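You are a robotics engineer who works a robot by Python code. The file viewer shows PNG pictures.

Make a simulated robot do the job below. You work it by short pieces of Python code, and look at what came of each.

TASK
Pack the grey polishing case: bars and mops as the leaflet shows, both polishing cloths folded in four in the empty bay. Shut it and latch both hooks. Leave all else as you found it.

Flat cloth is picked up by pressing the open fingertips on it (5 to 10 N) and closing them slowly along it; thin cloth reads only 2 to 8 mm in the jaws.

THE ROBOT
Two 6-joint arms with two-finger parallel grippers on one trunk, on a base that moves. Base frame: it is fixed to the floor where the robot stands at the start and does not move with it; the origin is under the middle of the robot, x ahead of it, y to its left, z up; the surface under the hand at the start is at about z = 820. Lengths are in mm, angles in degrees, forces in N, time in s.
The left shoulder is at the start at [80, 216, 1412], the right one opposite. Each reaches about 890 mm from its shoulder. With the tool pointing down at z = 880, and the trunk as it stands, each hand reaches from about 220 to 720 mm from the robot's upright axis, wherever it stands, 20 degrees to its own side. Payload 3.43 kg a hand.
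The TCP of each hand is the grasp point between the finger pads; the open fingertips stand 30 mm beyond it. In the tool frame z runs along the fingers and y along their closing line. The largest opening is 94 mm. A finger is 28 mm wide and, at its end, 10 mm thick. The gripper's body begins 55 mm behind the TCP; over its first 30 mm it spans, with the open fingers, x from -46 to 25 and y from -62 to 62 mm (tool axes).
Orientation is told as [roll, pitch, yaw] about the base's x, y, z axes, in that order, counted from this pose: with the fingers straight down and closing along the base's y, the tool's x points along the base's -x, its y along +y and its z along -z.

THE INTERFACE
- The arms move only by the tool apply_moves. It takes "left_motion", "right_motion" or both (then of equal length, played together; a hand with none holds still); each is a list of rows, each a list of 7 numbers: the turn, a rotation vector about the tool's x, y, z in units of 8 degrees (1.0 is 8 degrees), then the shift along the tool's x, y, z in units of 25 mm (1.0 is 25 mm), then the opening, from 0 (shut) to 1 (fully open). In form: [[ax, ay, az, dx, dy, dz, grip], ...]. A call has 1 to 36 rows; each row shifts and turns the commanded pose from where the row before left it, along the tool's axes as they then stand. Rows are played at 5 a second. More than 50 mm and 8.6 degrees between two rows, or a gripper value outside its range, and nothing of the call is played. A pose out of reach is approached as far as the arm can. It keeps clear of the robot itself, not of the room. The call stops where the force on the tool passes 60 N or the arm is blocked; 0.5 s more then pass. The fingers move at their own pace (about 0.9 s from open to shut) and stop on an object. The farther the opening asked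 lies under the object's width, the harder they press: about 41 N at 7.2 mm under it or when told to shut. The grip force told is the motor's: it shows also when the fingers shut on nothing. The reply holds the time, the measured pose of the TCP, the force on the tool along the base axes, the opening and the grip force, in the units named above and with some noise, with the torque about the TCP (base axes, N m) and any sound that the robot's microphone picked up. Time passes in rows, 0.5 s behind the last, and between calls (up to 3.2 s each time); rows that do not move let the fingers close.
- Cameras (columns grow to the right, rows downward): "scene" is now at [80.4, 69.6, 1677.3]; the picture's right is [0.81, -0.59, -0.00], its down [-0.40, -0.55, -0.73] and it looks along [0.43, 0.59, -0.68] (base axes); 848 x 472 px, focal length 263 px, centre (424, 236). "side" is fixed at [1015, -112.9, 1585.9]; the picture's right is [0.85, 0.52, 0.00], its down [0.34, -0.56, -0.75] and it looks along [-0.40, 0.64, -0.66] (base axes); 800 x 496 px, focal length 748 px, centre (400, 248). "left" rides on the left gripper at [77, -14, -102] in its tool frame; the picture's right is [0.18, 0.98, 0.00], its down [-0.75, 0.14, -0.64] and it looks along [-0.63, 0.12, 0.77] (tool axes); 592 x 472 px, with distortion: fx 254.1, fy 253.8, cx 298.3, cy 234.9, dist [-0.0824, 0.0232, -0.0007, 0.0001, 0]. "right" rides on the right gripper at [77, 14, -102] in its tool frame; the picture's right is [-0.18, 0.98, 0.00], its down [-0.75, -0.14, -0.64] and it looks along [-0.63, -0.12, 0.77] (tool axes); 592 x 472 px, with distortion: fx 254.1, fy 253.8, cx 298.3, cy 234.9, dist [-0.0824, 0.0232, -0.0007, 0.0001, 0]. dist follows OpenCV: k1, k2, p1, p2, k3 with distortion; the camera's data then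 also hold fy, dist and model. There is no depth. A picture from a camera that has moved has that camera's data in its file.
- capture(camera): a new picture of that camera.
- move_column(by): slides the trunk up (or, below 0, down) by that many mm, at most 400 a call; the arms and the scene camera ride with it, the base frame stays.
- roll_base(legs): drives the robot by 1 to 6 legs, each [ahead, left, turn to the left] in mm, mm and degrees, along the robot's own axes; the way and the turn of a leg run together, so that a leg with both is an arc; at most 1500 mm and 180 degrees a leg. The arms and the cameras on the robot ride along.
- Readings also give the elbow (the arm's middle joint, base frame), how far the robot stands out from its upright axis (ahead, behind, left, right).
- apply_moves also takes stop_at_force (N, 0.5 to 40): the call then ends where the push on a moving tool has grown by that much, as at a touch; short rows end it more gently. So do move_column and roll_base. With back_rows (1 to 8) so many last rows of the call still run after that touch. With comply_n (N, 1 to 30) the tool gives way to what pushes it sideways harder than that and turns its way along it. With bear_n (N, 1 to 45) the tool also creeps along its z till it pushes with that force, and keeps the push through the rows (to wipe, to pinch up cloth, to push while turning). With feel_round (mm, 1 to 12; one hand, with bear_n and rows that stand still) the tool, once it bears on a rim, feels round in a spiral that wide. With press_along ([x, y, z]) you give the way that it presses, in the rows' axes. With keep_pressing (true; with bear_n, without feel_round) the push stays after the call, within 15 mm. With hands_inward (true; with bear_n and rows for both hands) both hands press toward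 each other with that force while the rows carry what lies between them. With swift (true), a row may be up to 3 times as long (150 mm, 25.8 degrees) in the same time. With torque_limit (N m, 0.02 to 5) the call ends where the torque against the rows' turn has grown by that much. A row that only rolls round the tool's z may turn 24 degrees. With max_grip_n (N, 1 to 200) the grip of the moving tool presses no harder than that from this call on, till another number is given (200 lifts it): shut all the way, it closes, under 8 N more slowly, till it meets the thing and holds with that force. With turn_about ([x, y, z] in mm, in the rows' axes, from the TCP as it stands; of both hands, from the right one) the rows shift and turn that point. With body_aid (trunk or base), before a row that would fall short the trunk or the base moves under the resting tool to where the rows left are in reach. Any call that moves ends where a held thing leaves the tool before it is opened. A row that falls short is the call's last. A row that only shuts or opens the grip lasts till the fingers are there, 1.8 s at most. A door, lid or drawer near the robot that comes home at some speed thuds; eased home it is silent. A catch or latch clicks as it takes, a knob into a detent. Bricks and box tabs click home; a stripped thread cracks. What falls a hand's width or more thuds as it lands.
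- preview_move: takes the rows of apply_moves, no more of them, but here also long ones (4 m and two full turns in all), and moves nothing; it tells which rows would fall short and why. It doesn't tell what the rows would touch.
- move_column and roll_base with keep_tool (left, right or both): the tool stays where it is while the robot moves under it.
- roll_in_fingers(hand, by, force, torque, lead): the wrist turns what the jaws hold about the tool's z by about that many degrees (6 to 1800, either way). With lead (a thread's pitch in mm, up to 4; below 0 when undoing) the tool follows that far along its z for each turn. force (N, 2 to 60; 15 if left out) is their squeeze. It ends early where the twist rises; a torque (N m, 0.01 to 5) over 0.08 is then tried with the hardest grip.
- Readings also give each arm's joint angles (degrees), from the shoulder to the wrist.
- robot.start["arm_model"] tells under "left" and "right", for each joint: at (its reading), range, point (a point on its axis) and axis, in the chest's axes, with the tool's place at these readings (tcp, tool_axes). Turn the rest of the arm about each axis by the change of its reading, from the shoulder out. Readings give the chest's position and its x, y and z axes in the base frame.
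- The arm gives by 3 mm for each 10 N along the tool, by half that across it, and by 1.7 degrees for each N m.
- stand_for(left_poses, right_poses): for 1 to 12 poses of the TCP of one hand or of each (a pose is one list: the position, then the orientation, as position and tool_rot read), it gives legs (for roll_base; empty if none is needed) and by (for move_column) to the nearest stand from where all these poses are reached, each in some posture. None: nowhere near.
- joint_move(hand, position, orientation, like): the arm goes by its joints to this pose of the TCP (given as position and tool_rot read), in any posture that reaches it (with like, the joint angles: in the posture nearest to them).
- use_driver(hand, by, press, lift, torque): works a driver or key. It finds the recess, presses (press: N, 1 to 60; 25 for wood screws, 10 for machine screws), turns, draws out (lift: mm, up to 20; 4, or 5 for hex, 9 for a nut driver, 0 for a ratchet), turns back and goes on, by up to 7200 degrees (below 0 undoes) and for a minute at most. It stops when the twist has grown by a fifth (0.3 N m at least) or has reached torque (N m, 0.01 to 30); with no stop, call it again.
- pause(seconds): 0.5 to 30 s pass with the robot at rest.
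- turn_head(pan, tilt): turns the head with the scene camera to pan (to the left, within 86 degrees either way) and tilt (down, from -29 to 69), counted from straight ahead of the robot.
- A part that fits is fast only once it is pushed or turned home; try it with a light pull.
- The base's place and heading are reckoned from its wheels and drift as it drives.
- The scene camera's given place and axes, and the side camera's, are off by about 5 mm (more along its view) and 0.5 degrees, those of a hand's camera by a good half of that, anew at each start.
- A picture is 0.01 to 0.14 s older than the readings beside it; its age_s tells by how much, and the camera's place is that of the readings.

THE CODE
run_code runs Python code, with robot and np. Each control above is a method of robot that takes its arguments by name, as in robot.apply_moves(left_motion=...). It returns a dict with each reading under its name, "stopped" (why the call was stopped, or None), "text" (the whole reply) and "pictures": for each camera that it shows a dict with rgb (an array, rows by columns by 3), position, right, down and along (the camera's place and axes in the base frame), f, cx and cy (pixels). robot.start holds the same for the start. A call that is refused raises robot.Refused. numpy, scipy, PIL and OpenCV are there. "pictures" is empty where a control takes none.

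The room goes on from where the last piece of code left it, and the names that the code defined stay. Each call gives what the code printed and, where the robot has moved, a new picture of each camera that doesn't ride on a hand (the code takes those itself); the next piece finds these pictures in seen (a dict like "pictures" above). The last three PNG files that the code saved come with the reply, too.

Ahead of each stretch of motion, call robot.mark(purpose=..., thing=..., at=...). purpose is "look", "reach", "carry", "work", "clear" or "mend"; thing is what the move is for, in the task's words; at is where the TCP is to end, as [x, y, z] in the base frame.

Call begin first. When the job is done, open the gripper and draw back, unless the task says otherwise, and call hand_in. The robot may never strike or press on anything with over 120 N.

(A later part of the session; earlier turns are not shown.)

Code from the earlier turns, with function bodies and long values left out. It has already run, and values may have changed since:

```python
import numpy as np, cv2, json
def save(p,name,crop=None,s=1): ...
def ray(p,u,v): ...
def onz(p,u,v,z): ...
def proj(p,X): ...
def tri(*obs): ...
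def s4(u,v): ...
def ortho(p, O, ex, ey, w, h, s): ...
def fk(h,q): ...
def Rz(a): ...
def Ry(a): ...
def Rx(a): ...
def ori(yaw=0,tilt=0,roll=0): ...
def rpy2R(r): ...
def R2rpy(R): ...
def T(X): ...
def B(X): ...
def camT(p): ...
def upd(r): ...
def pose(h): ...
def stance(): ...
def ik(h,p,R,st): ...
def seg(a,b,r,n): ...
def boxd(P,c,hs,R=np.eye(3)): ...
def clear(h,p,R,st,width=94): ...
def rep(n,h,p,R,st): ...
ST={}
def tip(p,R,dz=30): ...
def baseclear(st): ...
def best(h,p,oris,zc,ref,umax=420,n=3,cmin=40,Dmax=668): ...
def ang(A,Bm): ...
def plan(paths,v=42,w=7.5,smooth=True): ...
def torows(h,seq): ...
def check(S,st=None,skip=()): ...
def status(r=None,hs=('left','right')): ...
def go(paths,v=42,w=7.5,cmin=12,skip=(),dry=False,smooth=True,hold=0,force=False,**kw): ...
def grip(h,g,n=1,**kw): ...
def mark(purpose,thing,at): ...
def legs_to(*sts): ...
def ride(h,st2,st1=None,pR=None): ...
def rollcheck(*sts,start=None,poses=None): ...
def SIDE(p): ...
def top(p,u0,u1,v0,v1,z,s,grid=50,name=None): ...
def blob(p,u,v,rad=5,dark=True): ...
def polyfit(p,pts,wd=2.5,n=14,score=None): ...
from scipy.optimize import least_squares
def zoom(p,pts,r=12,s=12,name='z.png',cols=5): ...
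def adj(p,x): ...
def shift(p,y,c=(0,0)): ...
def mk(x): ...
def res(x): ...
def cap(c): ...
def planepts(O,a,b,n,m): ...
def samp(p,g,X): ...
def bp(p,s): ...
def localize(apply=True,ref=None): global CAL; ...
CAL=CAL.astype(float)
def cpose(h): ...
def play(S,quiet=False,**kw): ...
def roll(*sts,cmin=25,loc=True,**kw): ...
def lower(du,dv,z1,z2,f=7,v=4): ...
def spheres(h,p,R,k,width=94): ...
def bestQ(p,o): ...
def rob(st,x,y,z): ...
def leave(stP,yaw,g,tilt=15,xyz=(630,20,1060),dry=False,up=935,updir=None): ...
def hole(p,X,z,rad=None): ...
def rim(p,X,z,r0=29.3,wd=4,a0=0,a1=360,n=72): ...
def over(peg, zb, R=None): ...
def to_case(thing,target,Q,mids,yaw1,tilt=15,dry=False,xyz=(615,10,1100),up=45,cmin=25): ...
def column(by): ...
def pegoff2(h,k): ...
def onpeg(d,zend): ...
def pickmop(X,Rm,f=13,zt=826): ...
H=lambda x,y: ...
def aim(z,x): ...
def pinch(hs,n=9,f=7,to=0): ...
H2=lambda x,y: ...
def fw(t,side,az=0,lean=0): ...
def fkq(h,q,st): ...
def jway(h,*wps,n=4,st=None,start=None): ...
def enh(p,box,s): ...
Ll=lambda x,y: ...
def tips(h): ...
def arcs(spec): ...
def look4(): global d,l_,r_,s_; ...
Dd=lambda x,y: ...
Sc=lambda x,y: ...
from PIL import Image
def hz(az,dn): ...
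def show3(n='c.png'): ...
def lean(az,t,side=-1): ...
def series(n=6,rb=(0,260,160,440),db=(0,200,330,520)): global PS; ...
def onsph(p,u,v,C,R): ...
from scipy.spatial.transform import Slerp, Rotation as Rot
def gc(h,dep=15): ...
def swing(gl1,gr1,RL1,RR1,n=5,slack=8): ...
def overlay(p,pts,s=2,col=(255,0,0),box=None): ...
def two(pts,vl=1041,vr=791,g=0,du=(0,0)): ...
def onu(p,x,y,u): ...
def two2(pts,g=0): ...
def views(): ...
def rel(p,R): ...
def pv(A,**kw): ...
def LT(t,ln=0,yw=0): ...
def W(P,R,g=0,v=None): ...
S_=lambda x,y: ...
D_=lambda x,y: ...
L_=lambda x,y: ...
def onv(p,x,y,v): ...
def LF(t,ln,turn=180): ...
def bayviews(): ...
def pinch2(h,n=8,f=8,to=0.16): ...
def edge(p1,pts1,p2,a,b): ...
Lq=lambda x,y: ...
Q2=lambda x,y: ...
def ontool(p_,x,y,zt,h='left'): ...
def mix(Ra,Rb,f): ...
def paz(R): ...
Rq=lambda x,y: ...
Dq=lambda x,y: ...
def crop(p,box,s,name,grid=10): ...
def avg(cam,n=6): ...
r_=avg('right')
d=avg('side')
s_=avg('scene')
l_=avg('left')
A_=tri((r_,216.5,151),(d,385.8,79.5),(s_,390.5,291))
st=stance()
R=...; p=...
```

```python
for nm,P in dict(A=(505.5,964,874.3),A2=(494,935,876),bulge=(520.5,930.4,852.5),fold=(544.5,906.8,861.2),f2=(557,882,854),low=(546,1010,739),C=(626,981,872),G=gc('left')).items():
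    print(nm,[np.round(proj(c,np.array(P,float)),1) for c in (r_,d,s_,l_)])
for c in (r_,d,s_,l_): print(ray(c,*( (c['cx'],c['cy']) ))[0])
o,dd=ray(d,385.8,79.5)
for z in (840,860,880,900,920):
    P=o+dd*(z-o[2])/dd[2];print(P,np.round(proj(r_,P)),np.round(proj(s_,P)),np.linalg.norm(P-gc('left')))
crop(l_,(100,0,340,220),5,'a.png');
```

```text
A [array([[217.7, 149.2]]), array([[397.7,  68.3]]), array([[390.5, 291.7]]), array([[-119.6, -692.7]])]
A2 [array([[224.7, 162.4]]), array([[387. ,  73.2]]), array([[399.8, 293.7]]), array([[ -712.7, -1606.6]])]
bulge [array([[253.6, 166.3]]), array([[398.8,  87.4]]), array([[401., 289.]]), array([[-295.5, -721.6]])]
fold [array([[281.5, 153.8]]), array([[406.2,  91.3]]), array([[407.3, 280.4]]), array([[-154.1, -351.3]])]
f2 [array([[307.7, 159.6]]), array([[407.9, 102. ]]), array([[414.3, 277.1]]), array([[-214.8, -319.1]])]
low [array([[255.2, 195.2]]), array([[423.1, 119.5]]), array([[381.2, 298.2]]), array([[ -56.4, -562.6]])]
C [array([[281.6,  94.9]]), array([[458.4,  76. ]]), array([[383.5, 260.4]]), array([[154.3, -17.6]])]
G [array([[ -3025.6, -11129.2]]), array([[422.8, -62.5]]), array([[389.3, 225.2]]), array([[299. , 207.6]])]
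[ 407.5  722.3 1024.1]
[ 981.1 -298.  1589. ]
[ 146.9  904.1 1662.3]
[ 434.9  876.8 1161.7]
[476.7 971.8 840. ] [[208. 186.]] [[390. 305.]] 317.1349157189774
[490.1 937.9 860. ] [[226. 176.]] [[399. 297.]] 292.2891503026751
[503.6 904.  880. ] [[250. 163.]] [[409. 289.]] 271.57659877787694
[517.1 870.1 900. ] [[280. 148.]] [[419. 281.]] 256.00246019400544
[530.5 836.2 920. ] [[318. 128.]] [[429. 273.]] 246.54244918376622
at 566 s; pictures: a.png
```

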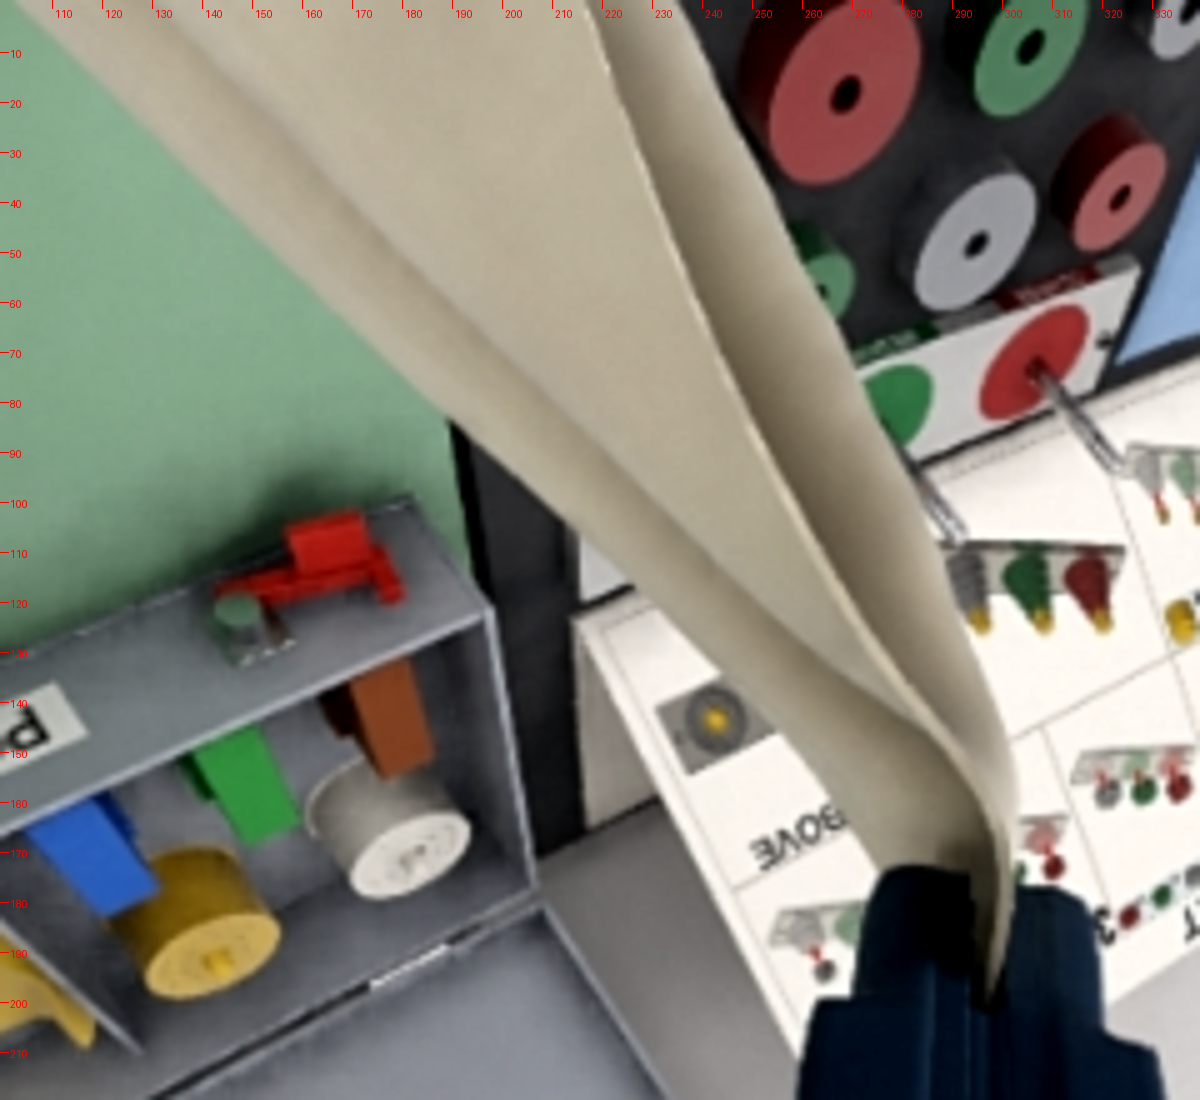

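```python
def flipq(q):
    q=np.array(q,float).copy();q[4]=(q[4]+360)%360-180;q[5]=-q[5];q[6]=(q[6]+360)%360-180;return q
def jq(h,q0,q1,n,g0,g1,st=None):
    st=stance() if st is None else st
    return [(*fkq(h,q0+(q1-q0)*f,st),g0+(g1-g0)*f) for f in np.linspace(0,1,n+1)[1:]]
st=stance()
q0=np.array(ST['right_joint angles'],float);print(q0, ik('right',*cpose('right'),st)['q'])
R=hz(-10,18);p=tip(np.array([430,930,925.]),R)
k=ik('right',p,R,st);print(k)
q1=flipq(k['q']);print(q1)
q0=ik('right',*cpose('right'),st)['q']
path=jq('right',q0,q1,12,0.7,0.7)
for pp,RR,g in path: print((pp+RR[:,2]*30).round(),paz(RR))
A=go({'right':path},dry=True,force=True)
print(type(A), {k:np.shape(v) for k,v in A.items()} if isinstance(A,dict) else np.shape(A))
pv(A)
```

```text
[ 13.4 -23.9   0.  103.9  79.  -55.9  88. ] [ 13.  -23.9   0.  104.1  78.4 -55.5  88.4]
{'q': array([-71.9,  -9.9,   0. ,  97.3, -72.2, -81.9, -89.9]), 'S': array([ 121.8,  692.8, 1412.5]), 'E': array([ 114. ,  668.3, 1049. ]), 'E2': array([ 131.7,  723.8, 1009.3]), 'W': array([209.9, 968.8, 997.6]), 'D': np.float64(506.03979405448314), 'ok': True}
[-71.9  -9.9   0.   97.3 107.8  81.9  90.1]
[500. 818. 924.] (np.float64(-140.49309349383836), np.float64(1.5592304736263114))
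[522. 829. 934.] (np.float64(-145.09189283396196), np.float64(2.2708747231845905))
[538. 841. 943.] (np.float64(-149.73613569491002), np.float64(2.2155087568513316))
[550. 854. 950.] (np.float64(-154.376033289135), np.float64(1.538506505323265))
[555. 867. 954.] (np.float64(-158.9858437092552), np.float64(0.4369040222697503))
[555. 879. 956.] (np.float64(-163.56401531346611), np.float64(-0.8576962365327262))
[549. 892. 956.] (np.float64(-168.12158562221765), np.float64(-2.0975207951843546))
[537. 903. 952.] (np.float64(-172.6645403178382), np.float64(-3.037197821031516))
[519. 914. 946.] (np.float64(-177.17758119813396), np.float64(-3.452522553766575))
[495. 922. 939.] (np.float64(-181.6165556877824), np.float64(-3.1590535113605736))
[465. 928. 932.] (np.float64(-185.9143489593552), np.float64(-2.028557669379381))
[430. 930. 925.] (np.float64(-190.0), np.float64(2.8660190261121043e-15))
check {'right': {'rows': 11, 'clear': (149, 'leaflet', 2), 'D': 506, 'bad': []}}
Traceback (most recent call last):
  File "code186", line 15, in <module>
    print(type(A), {k:np.shape(v) for k,v in A.items()} if isinstance(A,dict) else np.shape(A))
                      ~~~~~~~~^^^
ValueError: setting an array element with a sequence. The requested array has an inhomogeneous shape after 2 dimensions. The detected shape was (11, 3) + inhomogeneous part.
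at 566 s; pictures: none, as the robot has not moved
```

```python
print(pv(A))
```

```text
right hand would fall short: row 9, 10, 11 (row 9: the arm would meet the robot's body; short by 9.0 mm and 2.0 degrees; no clear posture reaches the last pose from here; it does with the base -71.0 mm ahead and 71.0 to the left; it does with the tool turned by [9.0, 1.0, 29.0] degrees about the base axes; with body_aid the robot looks for a place from which the rows are in reach)
at 566 s; pictures: scene, side
```

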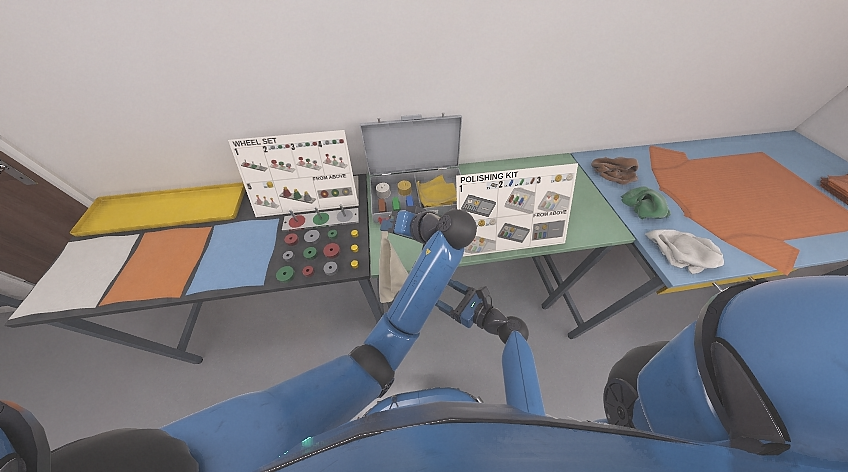

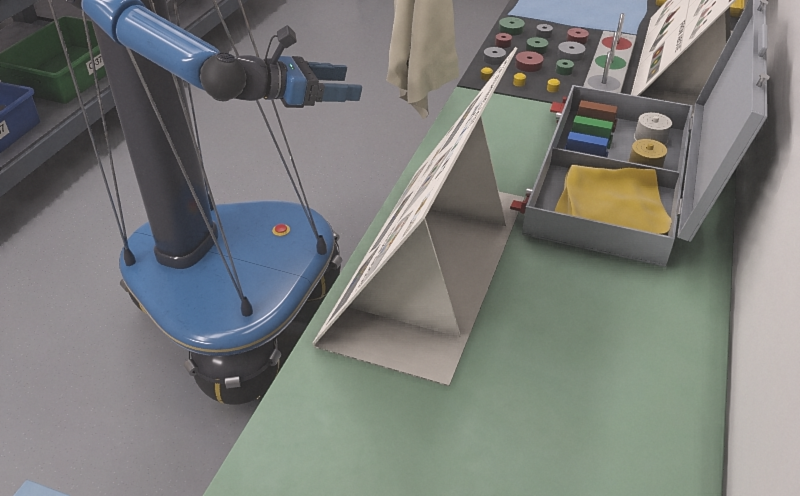

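```python
st=stance()
for T in [(645,890,1235),(660,880,1235),(660,900,1240),(680,880,1240)]:
  for az,t in [(28,50),(20,50),(28,56),(20,56),(10,50)]:
    R=lean(az,t);k=ik('left',tip(np.array(T,float),R),R,st)
    print(T,az,t,k['ok'],k['q'].round(),round(k['D']))
for P in [(515,850,995),(530,840,995)]:
  for az in (-10,-20):
    R=hz(az,18);p=tip(np.array(P,float),R);q1=flipq(ik('right',p,R,st)['q'])
    path=jq('right',q0,q1,12,0.7,0.7);A=go({'right':path},dry=True,force=True);print(P,az,q1.round(),pv(A))
```

```text
(645, 890, 1235) 28 50 True [ -41.   40.    0.  102.  -49. -110.   38.] 487
(645, 890, 1235) 20 50 True [ -40.   38.    0.  107.  -44. -108.   31.] 464
(645, 890, 1235) 28 56 True [ -43.   37.    0.  103.  -54. -105.   39.] 483
(645, 890, 1235) 20 56 True [ -42.   34.    0.  109.  -48. -102.   33.] 458
(645, 890, 1235) 10 50 True [ -38.   35.    0.  113.  -36. -106.   24.] 439
(660, 880, 1235) 28 50 True [ -41.   42.    0.   98.  -49. -108.   39.] 504
(660, 880, 1235) 20 50 True [ -40.   39.    0.  103.  -43. -106.   33.] 482
(660, 880, 1235) 28 56 True [ -43.   39.    0.   99.  -53. -103.   40.] 501
(660, 880, 1235) 20 56 True [ -41.   36.    0.  105.  -47. -100.   34.] 476
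(660, 880, 1235) 10 50 True [ -37.   37.    0.  109.  -35. -104.   25.] 457
(660, 900, 1240) 28 50 True [ -39.   41.    0.  101.  -48. -109.   37.] 491
(660, 900, 1240) 20 50 True [ -38.   39.    0.  106.  -42. -107.   30.] 469
(660, 900, 1240) 28 56 True [ -41.   38.    0.  102.  -53. -104.   38.] 487
(660, 900, 1240) 20 56 True [ -39.   36.    0.  108.  -46. -101.   32.] 463
(660, 900, 1240) 10 50 True [ -35.   36.    0.  112.  -34. -105.   23.] 445
(680, 880, 1240) 28 50 True [ -40.   44.    0.   94.  -47. -106.   40.] 520
(680, 880, 1240) 20 50 True [ -38.   42.    0.   99.  -42. -104.   33.] 497
(680, 880, 1240) 28 56 True [ -41.   42.    0.   95.  -52. -102.   41.] 515
(680, 880, 1240) 20 56 True [-40.  39.   0. 101. -46. -99.  34.] 491
(680, 880, 1240) 10 50 True [ -36.   39.    0.  105.  -34. -102.   25.] 473
Traceback (most recent call last):
  File "code188", line 9, in <module>
    path=jq('right',q0,q1,12,0.7,0.7);A=go({'right':path},dry=True,force=True);print(P,az,q1.round(),pv(A))
  File "code186", line 4, in jq
    st=stance() if st is None else st
       ~~~~~~^^
TypeError: 'tuple' object is not callable
at 566 s; pictures: none, as the robot has not moved
```

```python
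import linecache,types,dis
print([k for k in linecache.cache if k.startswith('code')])
us=[n for n,f in list(globals().items()) if isinstance(f,types.FunctionType) and 'T' in f.__code__.co_names]
print(us)
dis.dis(stance)
```

```text
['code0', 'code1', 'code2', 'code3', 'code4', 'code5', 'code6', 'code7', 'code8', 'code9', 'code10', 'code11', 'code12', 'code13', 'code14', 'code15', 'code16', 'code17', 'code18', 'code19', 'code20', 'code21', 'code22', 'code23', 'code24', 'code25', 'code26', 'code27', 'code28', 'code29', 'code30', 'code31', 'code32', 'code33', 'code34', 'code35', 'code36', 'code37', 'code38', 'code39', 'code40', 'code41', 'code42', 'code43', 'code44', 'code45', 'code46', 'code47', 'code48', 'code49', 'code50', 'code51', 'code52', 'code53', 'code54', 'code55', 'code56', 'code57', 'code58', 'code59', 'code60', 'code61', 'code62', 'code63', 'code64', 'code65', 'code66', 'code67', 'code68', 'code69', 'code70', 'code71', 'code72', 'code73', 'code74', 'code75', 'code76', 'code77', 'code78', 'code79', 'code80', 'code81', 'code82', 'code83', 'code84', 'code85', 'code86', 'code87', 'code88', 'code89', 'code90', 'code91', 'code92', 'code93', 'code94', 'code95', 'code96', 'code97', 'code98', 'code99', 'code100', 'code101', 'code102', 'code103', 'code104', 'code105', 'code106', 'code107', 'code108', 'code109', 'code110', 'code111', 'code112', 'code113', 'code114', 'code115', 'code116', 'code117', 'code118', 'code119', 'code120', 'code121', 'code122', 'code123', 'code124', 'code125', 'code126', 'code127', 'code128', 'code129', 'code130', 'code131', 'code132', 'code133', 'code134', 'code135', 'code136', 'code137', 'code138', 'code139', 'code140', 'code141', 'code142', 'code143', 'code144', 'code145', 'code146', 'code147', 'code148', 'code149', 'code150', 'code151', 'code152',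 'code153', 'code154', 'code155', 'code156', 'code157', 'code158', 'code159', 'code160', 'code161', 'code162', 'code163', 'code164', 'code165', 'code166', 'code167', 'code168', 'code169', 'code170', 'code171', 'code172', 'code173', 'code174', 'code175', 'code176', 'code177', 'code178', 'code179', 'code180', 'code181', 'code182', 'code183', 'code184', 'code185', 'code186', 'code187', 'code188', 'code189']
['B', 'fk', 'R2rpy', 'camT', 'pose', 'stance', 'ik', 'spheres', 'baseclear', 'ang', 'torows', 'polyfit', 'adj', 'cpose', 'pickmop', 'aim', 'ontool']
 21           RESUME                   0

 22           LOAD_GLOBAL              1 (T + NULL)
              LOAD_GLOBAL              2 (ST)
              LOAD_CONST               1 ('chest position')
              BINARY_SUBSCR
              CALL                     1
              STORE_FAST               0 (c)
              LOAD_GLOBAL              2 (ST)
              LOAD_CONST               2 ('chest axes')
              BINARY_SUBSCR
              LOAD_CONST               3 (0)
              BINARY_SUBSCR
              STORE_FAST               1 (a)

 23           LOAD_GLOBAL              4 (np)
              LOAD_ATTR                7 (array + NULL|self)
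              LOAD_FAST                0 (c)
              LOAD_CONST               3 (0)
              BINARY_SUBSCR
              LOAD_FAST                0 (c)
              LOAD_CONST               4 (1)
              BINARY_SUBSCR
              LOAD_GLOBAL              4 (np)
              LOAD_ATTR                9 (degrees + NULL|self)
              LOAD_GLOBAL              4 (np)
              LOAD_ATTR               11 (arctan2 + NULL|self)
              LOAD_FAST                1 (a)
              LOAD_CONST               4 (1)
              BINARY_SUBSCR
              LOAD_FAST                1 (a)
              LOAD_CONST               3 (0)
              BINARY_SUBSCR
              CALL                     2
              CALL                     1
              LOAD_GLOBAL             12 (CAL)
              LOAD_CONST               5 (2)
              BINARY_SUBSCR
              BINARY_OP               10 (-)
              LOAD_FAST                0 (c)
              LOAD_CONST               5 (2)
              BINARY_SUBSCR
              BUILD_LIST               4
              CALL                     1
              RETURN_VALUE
at 566 s; pictures: none, as the robot has not moved
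```

```python
import re
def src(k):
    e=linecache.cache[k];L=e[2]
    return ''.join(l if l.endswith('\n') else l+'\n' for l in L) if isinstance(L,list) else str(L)
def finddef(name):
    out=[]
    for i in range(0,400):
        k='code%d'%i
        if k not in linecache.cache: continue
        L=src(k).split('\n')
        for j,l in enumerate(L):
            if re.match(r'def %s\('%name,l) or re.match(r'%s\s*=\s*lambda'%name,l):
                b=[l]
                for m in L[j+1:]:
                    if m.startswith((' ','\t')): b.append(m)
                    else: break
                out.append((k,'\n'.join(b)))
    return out
for n in ['T','B','camT','go','torows','pv','ik','pose','cpose','roll','rel','grip','pinch','pinch2','mark','column','LT','LF']:
    r=finddef(n)
    print('#',n,[x[0] for x in r]);print(r[-1][1] if r else None)
print(CAL)
```

```text
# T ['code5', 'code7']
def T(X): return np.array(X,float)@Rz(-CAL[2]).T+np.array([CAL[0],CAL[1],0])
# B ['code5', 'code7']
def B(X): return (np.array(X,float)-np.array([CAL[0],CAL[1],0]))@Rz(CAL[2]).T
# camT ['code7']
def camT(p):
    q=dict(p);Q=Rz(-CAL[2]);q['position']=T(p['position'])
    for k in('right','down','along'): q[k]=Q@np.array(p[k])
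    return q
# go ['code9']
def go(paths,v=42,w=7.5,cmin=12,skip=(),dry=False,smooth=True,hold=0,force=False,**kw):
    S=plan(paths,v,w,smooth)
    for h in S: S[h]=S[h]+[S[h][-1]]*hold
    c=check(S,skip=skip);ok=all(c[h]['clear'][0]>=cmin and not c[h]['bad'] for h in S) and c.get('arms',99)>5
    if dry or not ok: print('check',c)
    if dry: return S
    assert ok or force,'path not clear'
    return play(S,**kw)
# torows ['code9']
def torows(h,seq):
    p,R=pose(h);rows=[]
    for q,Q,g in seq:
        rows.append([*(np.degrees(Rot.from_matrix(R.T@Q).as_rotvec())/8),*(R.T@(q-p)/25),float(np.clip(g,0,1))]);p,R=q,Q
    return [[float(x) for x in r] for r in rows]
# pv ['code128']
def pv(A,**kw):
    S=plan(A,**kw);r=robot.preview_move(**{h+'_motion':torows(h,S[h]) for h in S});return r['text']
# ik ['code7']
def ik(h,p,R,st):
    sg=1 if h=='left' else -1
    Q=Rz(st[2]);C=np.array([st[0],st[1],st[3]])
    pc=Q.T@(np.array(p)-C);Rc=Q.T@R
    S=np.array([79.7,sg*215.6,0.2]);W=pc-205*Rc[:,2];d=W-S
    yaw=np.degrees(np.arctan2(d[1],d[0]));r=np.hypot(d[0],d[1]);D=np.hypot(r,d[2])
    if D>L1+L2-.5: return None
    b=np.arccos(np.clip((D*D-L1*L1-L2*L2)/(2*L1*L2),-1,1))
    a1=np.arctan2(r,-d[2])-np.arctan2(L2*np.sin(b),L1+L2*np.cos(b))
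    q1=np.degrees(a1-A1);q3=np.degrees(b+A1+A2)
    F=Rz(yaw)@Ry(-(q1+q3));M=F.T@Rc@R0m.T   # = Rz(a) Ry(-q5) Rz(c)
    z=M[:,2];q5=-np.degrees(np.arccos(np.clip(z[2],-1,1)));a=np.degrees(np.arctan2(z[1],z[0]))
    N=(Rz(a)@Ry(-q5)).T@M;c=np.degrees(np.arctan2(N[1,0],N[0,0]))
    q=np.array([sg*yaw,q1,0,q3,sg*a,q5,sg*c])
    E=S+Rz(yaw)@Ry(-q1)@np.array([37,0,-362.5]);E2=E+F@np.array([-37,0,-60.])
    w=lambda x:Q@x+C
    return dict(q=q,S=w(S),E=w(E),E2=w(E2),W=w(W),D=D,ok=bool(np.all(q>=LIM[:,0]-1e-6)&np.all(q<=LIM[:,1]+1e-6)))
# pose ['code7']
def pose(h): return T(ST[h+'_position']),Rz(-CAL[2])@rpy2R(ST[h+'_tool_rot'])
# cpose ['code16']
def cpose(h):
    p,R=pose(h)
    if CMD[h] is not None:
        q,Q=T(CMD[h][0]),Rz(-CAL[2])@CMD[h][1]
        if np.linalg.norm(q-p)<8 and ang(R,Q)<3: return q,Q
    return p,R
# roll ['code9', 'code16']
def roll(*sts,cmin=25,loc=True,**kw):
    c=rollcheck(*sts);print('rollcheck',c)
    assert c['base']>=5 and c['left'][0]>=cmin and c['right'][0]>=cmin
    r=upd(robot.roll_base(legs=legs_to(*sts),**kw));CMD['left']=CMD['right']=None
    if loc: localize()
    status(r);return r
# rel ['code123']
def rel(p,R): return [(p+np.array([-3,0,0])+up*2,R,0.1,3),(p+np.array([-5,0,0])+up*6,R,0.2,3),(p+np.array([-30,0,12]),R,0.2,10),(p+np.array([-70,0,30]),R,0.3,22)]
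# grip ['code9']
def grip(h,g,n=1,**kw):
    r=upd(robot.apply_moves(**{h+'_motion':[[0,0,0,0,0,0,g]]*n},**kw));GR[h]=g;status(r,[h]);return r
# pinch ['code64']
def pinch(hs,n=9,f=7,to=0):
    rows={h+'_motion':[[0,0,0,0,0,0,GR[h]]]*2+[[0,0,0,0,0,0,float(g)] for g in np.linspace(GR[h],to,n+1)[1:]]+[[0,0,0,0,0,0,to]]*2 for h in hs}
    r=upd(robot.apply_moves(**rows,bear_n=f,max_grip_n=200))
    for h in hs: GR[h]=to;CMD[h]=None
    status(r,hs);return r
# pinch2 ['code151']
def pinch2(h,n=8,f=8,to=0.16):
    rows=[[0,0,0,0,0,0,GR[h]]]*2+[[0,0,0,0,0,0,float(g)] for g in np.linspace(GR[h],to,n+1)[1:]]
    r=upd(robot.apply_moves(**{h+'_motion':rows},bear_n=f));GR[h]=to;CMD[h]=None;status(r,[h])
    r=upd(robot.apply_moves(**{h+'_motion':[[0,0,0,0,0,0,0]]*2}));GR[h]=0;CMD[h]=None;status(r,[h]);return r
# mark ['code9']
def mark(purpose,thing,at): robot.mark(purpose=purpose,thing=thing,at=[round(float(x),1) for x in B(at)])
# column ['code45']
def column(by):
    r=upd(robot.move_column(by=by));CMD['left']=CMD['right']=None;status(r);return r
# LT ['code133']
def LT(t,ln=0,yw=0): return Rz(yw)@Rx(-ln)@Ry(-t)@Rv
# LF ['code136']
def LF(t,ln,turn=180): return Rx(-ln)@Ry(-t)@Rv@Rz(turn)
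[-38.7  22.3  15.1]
at 566 s; pictures: none, as the robot has not moved
```

```python
exec(finddef('T')[-1][1])
for n in ['plan','play','check','localize','status']:
    r=finddef(n);print(r[-1][1])
print(stance(),tips('left'),tips('right'))
st=stance()
for P_ in [(515,850,995),(530,840,995)]:
  for az in (-10,-20):
    R=hz(az,18);p=tip(np.array(P_,float),R);q1=flipq(ik('right',p,R,st)['q'])
    path=jq('right',q0,q1,12,0.7,0.7);print(P_,az,q1.round(),pv({'right':path}))
```

```text
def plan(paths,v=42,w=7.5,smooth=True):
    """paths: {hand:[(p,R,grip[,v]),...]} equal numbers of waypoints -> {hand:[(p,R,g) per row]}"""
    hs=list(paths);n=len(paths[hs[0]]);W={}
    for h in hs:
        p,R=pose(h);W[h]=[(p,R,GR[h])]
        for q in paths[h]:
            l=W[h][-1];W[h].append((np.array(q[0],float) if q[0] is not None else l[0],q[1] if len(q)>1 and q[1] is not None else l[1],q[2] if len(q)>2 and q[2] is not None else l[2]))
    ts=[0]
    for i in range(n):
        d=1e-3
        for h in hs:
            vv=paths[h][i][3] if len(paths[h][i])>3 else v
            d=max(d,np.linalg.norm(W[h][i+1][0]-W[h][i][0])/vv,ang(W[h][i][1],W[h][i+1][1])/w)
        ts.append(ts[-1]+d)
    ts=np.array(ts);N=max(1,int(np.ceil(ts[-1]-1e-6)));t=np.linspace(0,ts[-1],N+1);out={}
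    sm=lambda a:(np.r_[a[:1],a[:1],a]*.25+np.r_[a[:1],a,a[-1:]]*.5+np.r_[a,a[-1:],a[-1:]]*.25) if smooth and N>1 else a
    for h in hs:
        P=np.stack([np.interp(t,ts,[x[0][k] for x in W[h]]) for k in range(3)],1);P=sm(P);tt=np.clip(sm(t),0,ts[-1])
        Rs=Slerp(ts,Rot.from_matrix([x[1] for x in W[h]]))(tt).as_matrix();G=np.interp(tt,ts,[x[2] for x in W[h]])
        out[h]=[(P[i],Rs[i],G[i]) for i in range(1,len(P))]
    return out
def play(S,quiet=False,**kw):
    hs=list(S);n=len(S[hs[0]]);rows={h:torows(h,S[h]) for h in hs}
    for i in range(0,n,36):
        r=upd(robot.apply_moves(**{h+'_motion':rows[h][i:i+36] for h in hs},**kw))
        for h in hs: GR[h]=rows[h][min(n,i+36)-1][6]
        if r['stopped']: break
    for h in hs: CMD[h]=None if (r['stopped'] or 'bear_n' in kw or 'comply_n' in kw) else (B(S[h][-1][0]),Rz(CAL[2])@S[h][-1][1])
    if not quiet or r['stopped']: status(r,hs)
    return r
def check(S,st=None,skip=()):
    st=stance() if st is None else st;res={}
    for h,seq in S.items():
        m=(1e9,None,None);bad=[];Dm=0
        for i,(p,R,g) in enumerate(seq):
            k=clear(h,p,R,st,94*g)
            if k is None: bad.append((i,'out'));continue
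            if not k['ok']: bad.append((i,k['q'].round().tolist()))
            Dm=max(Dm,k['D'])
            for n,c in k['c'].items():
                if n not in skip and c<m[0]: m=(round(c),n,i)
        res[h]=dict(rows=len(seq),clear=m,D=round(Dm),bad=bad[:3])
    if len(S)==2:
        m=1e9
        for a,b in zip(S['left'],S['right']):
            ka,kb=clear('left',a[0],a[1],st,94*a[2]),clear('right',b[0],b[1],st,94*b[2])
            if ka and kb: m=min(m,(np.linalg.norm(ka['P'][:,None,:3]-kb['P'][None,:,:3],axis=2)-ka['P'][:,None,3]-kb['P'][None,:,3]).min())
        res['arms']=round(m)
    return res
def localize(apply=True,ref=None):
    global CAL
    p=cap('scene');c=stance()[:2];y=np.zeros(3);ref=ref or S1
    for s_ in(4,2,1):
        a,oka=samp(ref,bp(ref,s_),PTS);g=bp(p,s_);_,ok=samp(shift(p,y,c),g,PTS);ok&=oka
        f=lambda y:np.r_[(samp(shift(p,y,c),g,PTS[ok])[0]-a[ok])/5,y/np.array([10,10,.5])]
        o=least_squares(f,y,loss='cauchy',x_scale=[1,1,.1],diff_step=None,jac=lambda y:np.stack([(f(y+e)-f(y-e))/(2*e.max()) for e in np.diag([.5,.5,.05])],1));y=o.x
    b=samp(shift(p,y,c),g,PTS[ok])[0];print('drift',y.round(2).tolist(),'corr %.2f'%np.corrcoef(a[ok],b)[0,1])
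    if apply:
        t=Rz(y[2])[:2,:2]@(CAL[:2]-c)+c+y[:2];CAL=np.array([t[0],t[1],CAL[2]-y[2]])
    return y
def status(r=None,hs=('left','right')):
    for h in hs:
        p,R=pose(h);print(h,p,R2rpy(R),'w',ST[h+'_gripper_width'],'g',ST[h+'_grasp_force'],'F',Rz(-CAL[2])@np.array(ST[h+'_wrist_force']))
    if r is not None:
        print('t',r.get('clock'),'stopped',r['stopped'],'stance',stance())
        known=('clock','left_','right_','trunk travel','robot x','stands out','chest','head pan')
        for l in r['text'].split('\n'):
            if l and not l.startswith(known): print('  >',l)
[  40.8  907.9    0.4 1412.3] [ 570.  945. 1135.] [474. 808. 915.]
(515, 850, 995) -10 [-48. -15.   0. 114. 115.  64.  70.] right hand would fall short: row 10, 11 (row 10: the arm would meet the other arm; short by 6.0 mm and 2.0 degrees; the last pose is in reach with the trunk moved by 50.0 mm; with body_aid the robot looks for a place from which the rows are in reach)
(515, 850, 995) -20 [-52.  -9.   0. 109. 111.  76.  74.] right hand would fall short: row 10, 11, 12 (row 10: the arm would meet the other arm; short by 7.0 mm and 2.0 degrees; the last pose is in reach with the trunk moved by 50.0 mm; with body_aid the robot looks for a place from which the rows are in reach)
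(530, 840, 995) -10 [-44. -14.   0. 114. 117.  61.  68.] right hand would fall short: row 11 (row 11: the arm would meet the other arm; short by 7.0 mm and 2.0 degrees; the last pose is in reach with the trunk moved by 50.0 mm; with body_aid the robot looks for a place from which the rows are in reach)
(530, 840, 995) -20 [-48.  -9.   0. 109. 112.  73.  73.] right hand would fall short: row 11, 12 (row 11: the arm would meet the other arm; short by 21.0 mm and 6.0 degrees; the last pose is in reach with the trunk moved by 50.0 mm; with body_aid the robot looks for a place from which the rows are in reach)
at 566 s; pictures: scene, side
```

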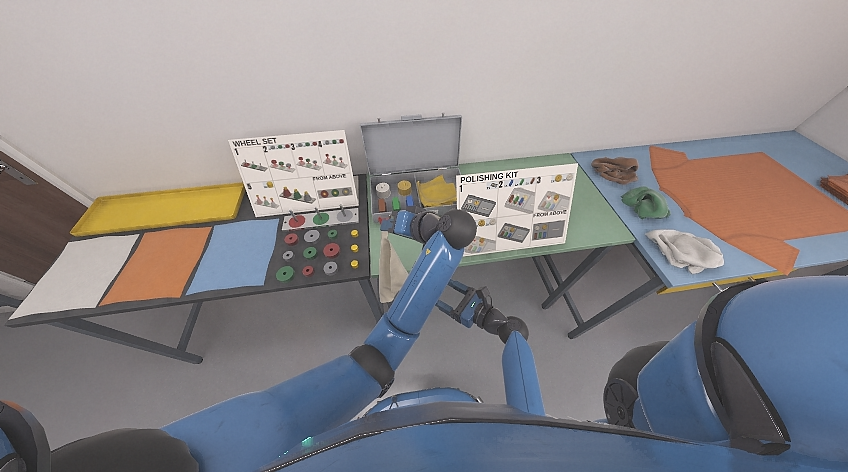

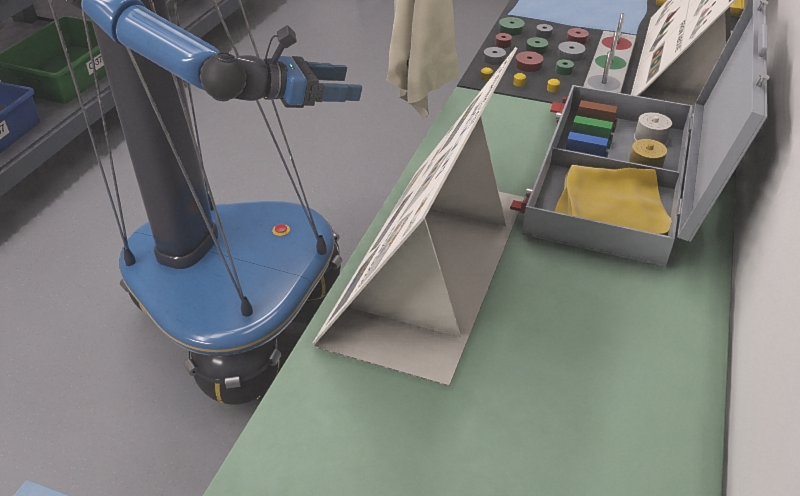

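```python
def armsd(pl,Rl,pr,Rr,st,gl=0,gr=60):
    ka,kb=clear('left',pl,Rl,st,gl),clear('right',pr,Rr,st,gr)
    if not(ka and kb): return None
    return (np.linalg.norm(ka['P'][:,None,:3]-kb['P'][None,:,:3],axis=2)-ka['P'][:,None,3]-kb['P'][None,:,3]).min(),ka,kb
st=stance();RL=lean(28,50)
print('ref now',armsd(*cpose('left'),tip(np.array([530,840,995.]),hz(-10,18)),hz(-10,18),st)[0])
for TL in [(660,880,1240),(700,880,1240),(740,880,1240),(700,940,1240),(740,940,1240),(740,980,1240),(700,880,1280),(740,940,1280),(780,940,1240)]:
    TL=np.array(TL,float);A0=TL+[-77,-42,-262];o=[]
    for az in(-20,-10,0):
        R=hz(az,18)
        a=armsd(tip(TL,RL),RL,tip(A0-R[:,2]*60,R),R,st);b=armsd(tip(TL,RL),RL,tip(A0+R[:,2]*25,R),R,st)
        o.append((round(a[0]),round(b[0]),a[2]['q'][[0,1,5]].round().tolist()))
    print(TL,a[1]['q'].round(),round(a[1]['D']),o)
```

```text
ref now -6.415724579871167
[ 660.  880. 1240.] [ -41.   43.    0.   98.  -49. -108.   39.] 504 [(9, 57, [-50.0, -7.0, -75.0]), (26, 66, [-46.0, -14.0, -62.0]), (56, 84, [-38.0, -20.0, -47.0])]
[ 700.  880. 1240.] [ -38.   46.    0.   90.  -46. -104.   41.] 535 [(28, 79, [-45.0, -3.0, -71.0]), (41, 89, [-40.0, -9.0, -58.0]), (68, 105, [-33.0, -15.0, -43.0])]
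[ 740.  880. 1240.] [-36.  50.   0.  81. -44. -99.  43.] 567 [(53, 102, [-41.0, 2.0, -66.0]), (62, 112, [-36.0, -4.0, -54.0]), (84, 126, [-29.0, -9.0, -40.0])]
[ 700.  940. 1240.] [ -33.   42.    0.   99.  -44. -105.   35.] 501 [(8, 52, [-51.0, 4.0, -76.0]), (11, 61, [-48.0, -3.0, -64.0]), (35, 74, [-43.0, -9.0, -51.0])]
[ 740.  940. 1240.] [ -31.   46.    0.   90.  -41. -100.   37.] 535 [(30, 73, [-47.0, 8.0, -71.0]), (32, 83, [-43.0, 2.0, -60.0]), (52, 97, [-38.0, -4.0, -47.0])]
[ 740.  980. 1240.] [ -27.   44.    0.   95.  -39. -101.   33.] 516 [(19, 56, [-51.0, 13.0, -74.0]), (17, 66, [-48.0, 6.0, -63.0]), (32, 80, [-43.0, 0.0, -51.0])]
[ 700.  880. 1280.] [ -38.   51.    0.   90.  -47. -107.   38.] 535 [(8, 58, [-45.0, -2.0, -73.0]), (21, 65, [-40.0, -8.0, -61.0]), (50, 81, [-33.0, -14.0, -48.0])]
[ 740.  940. 1280.] [ -31.   50.    0.   90.  -42. -104.   34.] 535 [(12, 57, [-47.0, 9.0, -74.0]), (11, 63, [-43.0, 2.0, -63.0]), (32, 75, [-38.0, -3.0, -52.0])]
[ 780.  940. 1240.] [-28.  51.   0.  80. -40. -95.  39.] 570 [(57, 94, [-43.0, 13.0, -67.0]), (59, 107, [-39.0, 6.0, -56.0]), (76, 121, [-34.0, 1.0, -44.0])]
at 566 s; pictures: none, as the robot has not moved
```

```python
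def ikfix(h,P,w,q,st):
    def f(x):
        qq=np.array([x[0],x[1],0,x[2],*w]);p,R=fkq(h,qq,st);return p+R[:,2]*30-P
    x=least_squares(f,q[[0,1,3]]).x;return np.array([x[0],x[1],0,x[2],*w])
def wpath(h,q0,q1,Ps,gs,st=None,fs=None):
    """wrist joints run evenly from q0 to q1 while the fingertips follow Ps"""
    st=stance() if st is None else st;n=len(Ps);out=[];q=q0
    for i,P in enumerate(Ps):
        f=(i+1)/n if fs is None else fs[i]
        q=ikfix(h,np.array(P,float),q0[4:]+(q1[4:]-q0[4:])*f,q,st);out.append((*fkq(h,q,st),gs[i] if hasattr(gs,'__len__') else gs))
    return out
def bez(*P,n=12):
    P=np.array(P,float);out=[]
    for t in np.linspace(0,1,n+1)[1:]:
        Q=P.copy()
        while len(Q)>1: Q=Q[:-1]*(1-t)+Q[1:]*t
        out.append(Q[0])
    return out
st=stance();n=14
RL=lean(28,50)
PL=bez(tips('left'),(585,935,1230),(620,915,1245),(740,880,1242),n=n)
AL=arcs({'left':(PL,RL,0)})['left']
Rr=hz(-10,18);Pr=np.array([570,852,1005.])
q0=ik('right',*cpose('right'),st)['q'];q1=flipq(ik('right',tip(Pr,Rr),Rr,st)['q']);print(q0,q1)
PR=bez(tips('right'),(470,800,930),(480,810,970),Pr,n=n)
AR=wpath('right',q0,q1,PR,0.7,fs=np.linspace(0,1,n+1)[1:]**1.3)
A={'left':AL,'right':AR}
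S=go(A,dry=True,v=20,w=7)
print(pv(A,v=20,w=7))
for a,b in zip(AL,AR): print((a[0]+a[1][:,2]*30).round(),ik('left',a[0],a[1],st)['q'][5].round(),(b[0]+b[1][:,2]*30).round())
```

```text
[ 13.  -23.9   0.  104.1  78.4 -55.5  88.4] [-40.6  -8.4   0.  110.3 120.   58.5  63.1]
check {'left': {'rows': 14, 'clear': (217, 'leaflet', 13), 'D': 567, 'bad': [(3, [-44.0, 31.0, 0.0, 106.0, -62.0, -115.0, 6.0]), (4, [-43.0, 34.0, 0.0, 106.0, -61.0, -115.0, 8.0])]}, 'right': {'rows': 14, 'clear': (165, 'leaflet', 0), 'D': 477, 'bad': []}, 'arms': 53}
every row is in reach
[ 574.  943. 1154.] -114.0 [473. 807. 919.]
[ 578.  940. 1171.] -114.0 [473. 806. 923.]
[ 583.  937. 1186.] -115.0 [474. 805. 928.]
[ 589.  934. 1198.] -115.0 [476. 806. 933.]
[ 597.  930. 1209.] -115.0 [478. 807. 939.]
[ 605.  926. 1218.] -115.0 [482. 809. 946.]
[ 616.  922. 1225.] -115.0 [487. 811. 953.]
[ 627.  917. 1231.] -114.0 [493. 815. 960.]
[ 641.  912. 1236.] -113.0 [501. 819. 967.]
[ 656.  906. 1239.] -111.0 [511. 824. 974.]
[ 674.  900. 1241.] -109.0 [523. 829. 982.]
[ 694.  894. 1242.] -106.0 [536. 836. 990.]
[ 716.  887. 1242.] -103.0 [552. 843. 997.]
[ 740.  880. 1242.] -100.0 [ 570.  852. 1005.]
at 566 s; pictures: scene, side
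```

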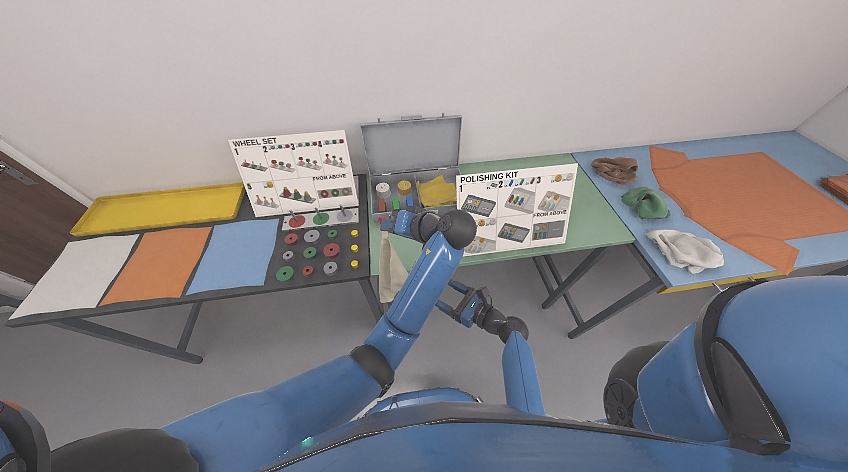

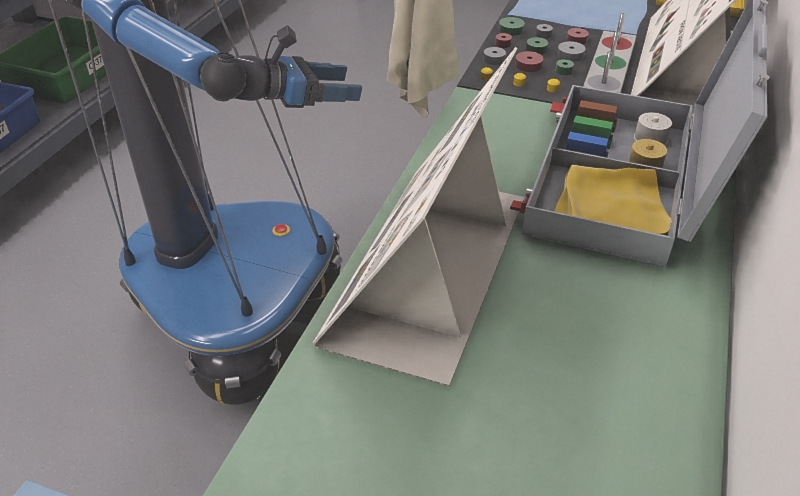

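```python
R0=cpose('left')[1]
AL=[W(P,mix(R0,RL,((i+1)/n)**0.7),0) for i,P in enumerate(PL)]
A={'left':AL,'right':AR}
go(A,dry=True,v=18,w=7);t_=pv(A,v=18,w=7);print(t_)
assert 'every row' in t_
mark('reach','cream polishing cloth (second corner)',AR[-1][0])
go(A,v=18,w=7,hold=3)
print(ST['right_joint angles'],ST['left_joint angles'])
r_=avg('right',3);d=avg('side',3);s_=avg('scene',3);l_=avg('left',3)
Image.fromarray(np.hstack([l_['rgb'],r_['rgb']])).resize((1776,708),Image.LANCZOS).save('c.png')
```

```text
check {'left': {'rows': 16, 'clear': (217, 'leaflet', 15), 'D': 567, 'bad': [(4, [-44.0, 32.0, 0.0, 108.0, -59.0, -115.0, 12.0])]}, 'right': {'rows': 16, 'clear': (165, 'leaflet', 0), 'D': 477, 'bad': []}, 'arms': 53}
every row is in reach
check {'left': {'rows': 19, 'clear': (217, 'leaflet', 18), 'D': 567, 'bad': [(4, [-44.0, 32.0, 0.0, 108.0, -59.0, -115.0, 12.0])]}, 'right': {'rows': 19, 'clear': (165, 'leaflet', 0), 'D': 477, 'bad': []}, 'arms': 53}
Traceback (most recent call last):
  File "code194", line 7, in <module>
    go(A,v=18,w=7,hold=3)
    ~~^^^^^^^^^^^^^^^^^^^
AssertionError: path not clear
at 566 s; pictures: scene, side
```

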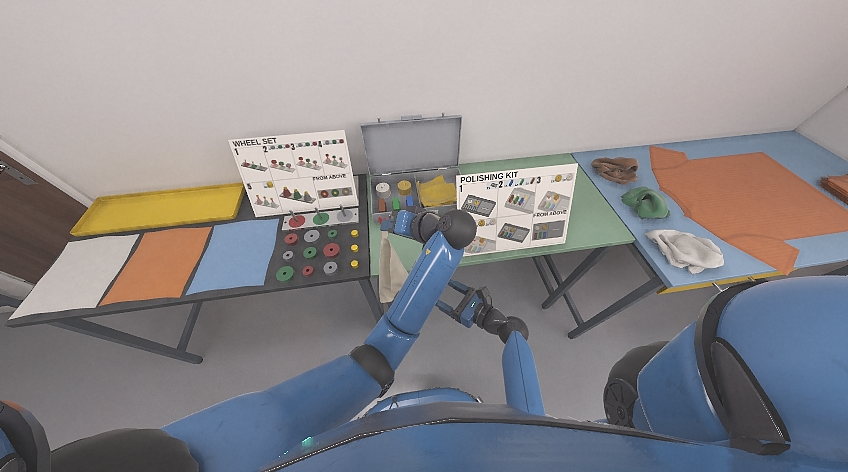

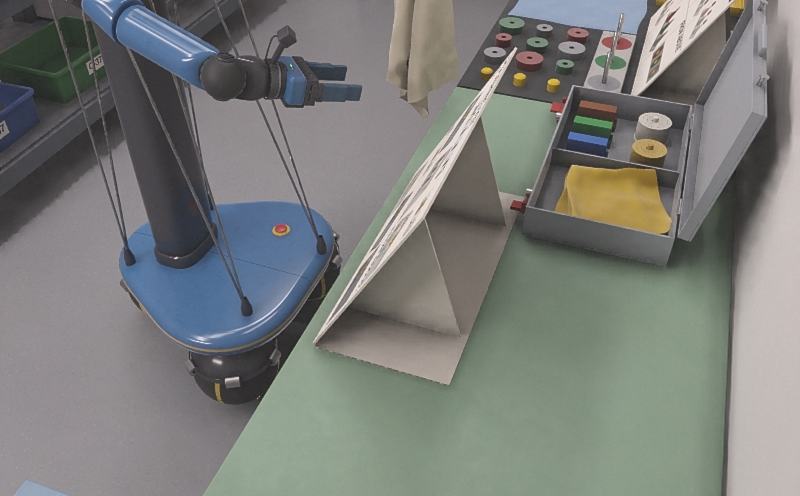

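```python
AL=[]
for i,P in enumerate(PL):
    f=(i+1)/n;R=mix(R0,RL,f**0.7);ax=np.cross(R[:,2],[0,0,1.]);ax/=np.linalg.norm(ax)
    AL.append(W(P,Rot.from_rotvec(ax*np.radians(4*np.sin(np.pi*f**0.7))).as_matrix()@R,0))
A={'left':AL,'right':AR}
t_=pv(A,v=18,w=7);print(t_)
assert 'every row' in t_
mark('reach','cream polishing cloth (second corner)',AR[-1][0])
go(A,v=18,w=7,hold=3)
print(ST['right_joint angles'],ST['left_joint angles'])
r_=avg('right',3);d=avg('side',3);s_=avg('scene',3);l_=avg('left',3)
Image.fromarray(np.hstack([l_['rgb'],r_['rgb']])).resize((1776,708),Image.LANCZOS).save('c.png')
```

```text
every row is in reach
left [ 718.7  868.5 1262.3] [ -0.4 -50.   28. ] w 2.0 g 40.9 F [-2.3 -0.   0.8]
right [ 541.4  856.4 1014.1] [ -0.4  72.  169.8] w 67.6 g 0.1 F [ 2.8 -2.5 -1.6]
t 570.3 stopped None stance [  40.7  907.9    0.4 1412.3]
  > left joints allow a turn about the tool's z of: [210.0, -130.0]
  > right joints allow a turn about the tool's z of: [110.0, -230.0]
  > stops so far: 1
[-40.5, -8.6, 0.0, 110.5, 120.1, 58.3, 63.0] [-35.8, 50.5, 0.0, 81.2, -43.8, -99.6, 42.8]
at 575 s; pictures: scene, side, c.png
```

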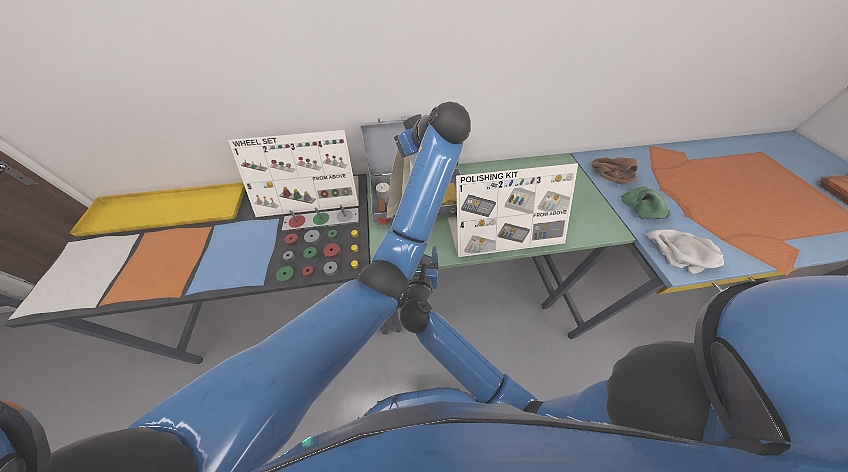

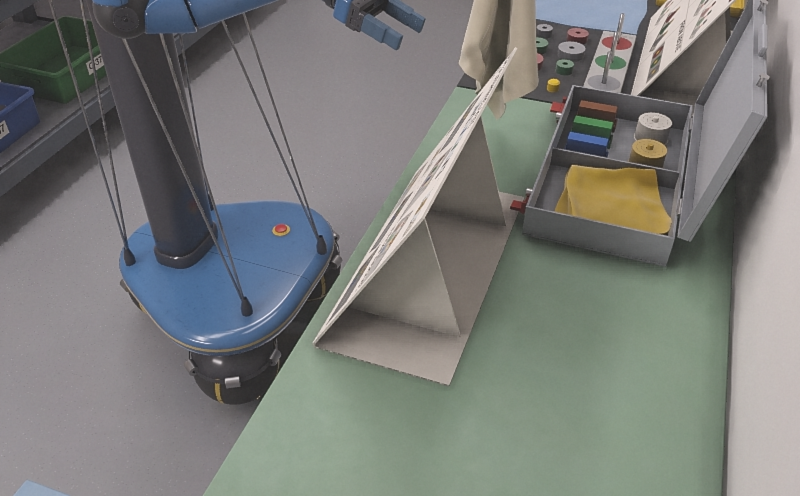

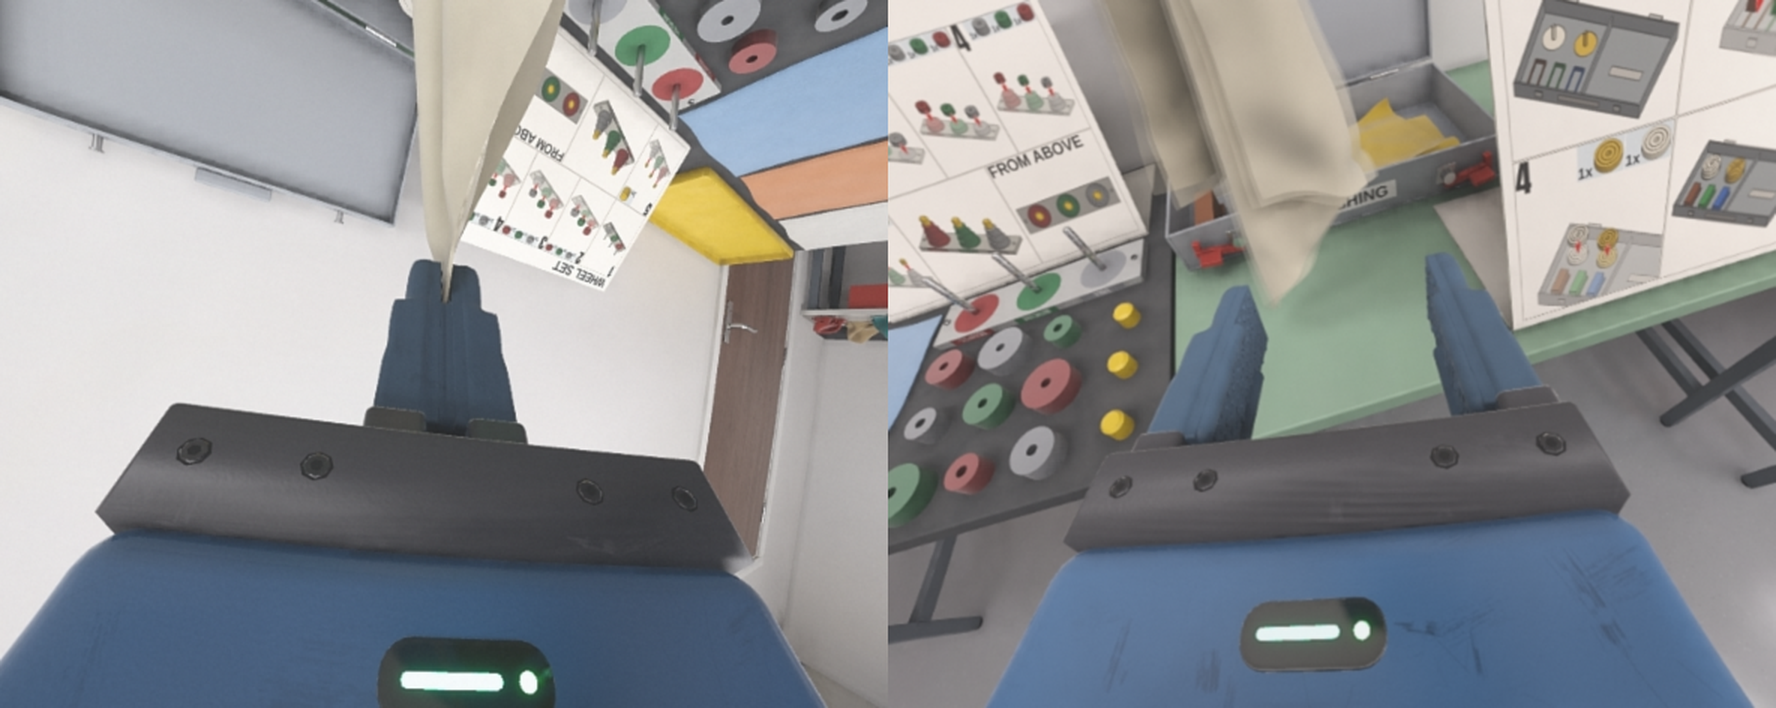

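```python
r_=avg('right',4);d=avg('side',4);s_=avg('scene',4);l_=avg('left',4)
crop(r_,(130,0,350,220),5,'a.png');crop(d,(445,0,555,130),9,'b.png');crop(s_,(370,140,450,250),10,'c.png');
```

```text
at 575 s; pictures: a.png, b.png, c.png
```

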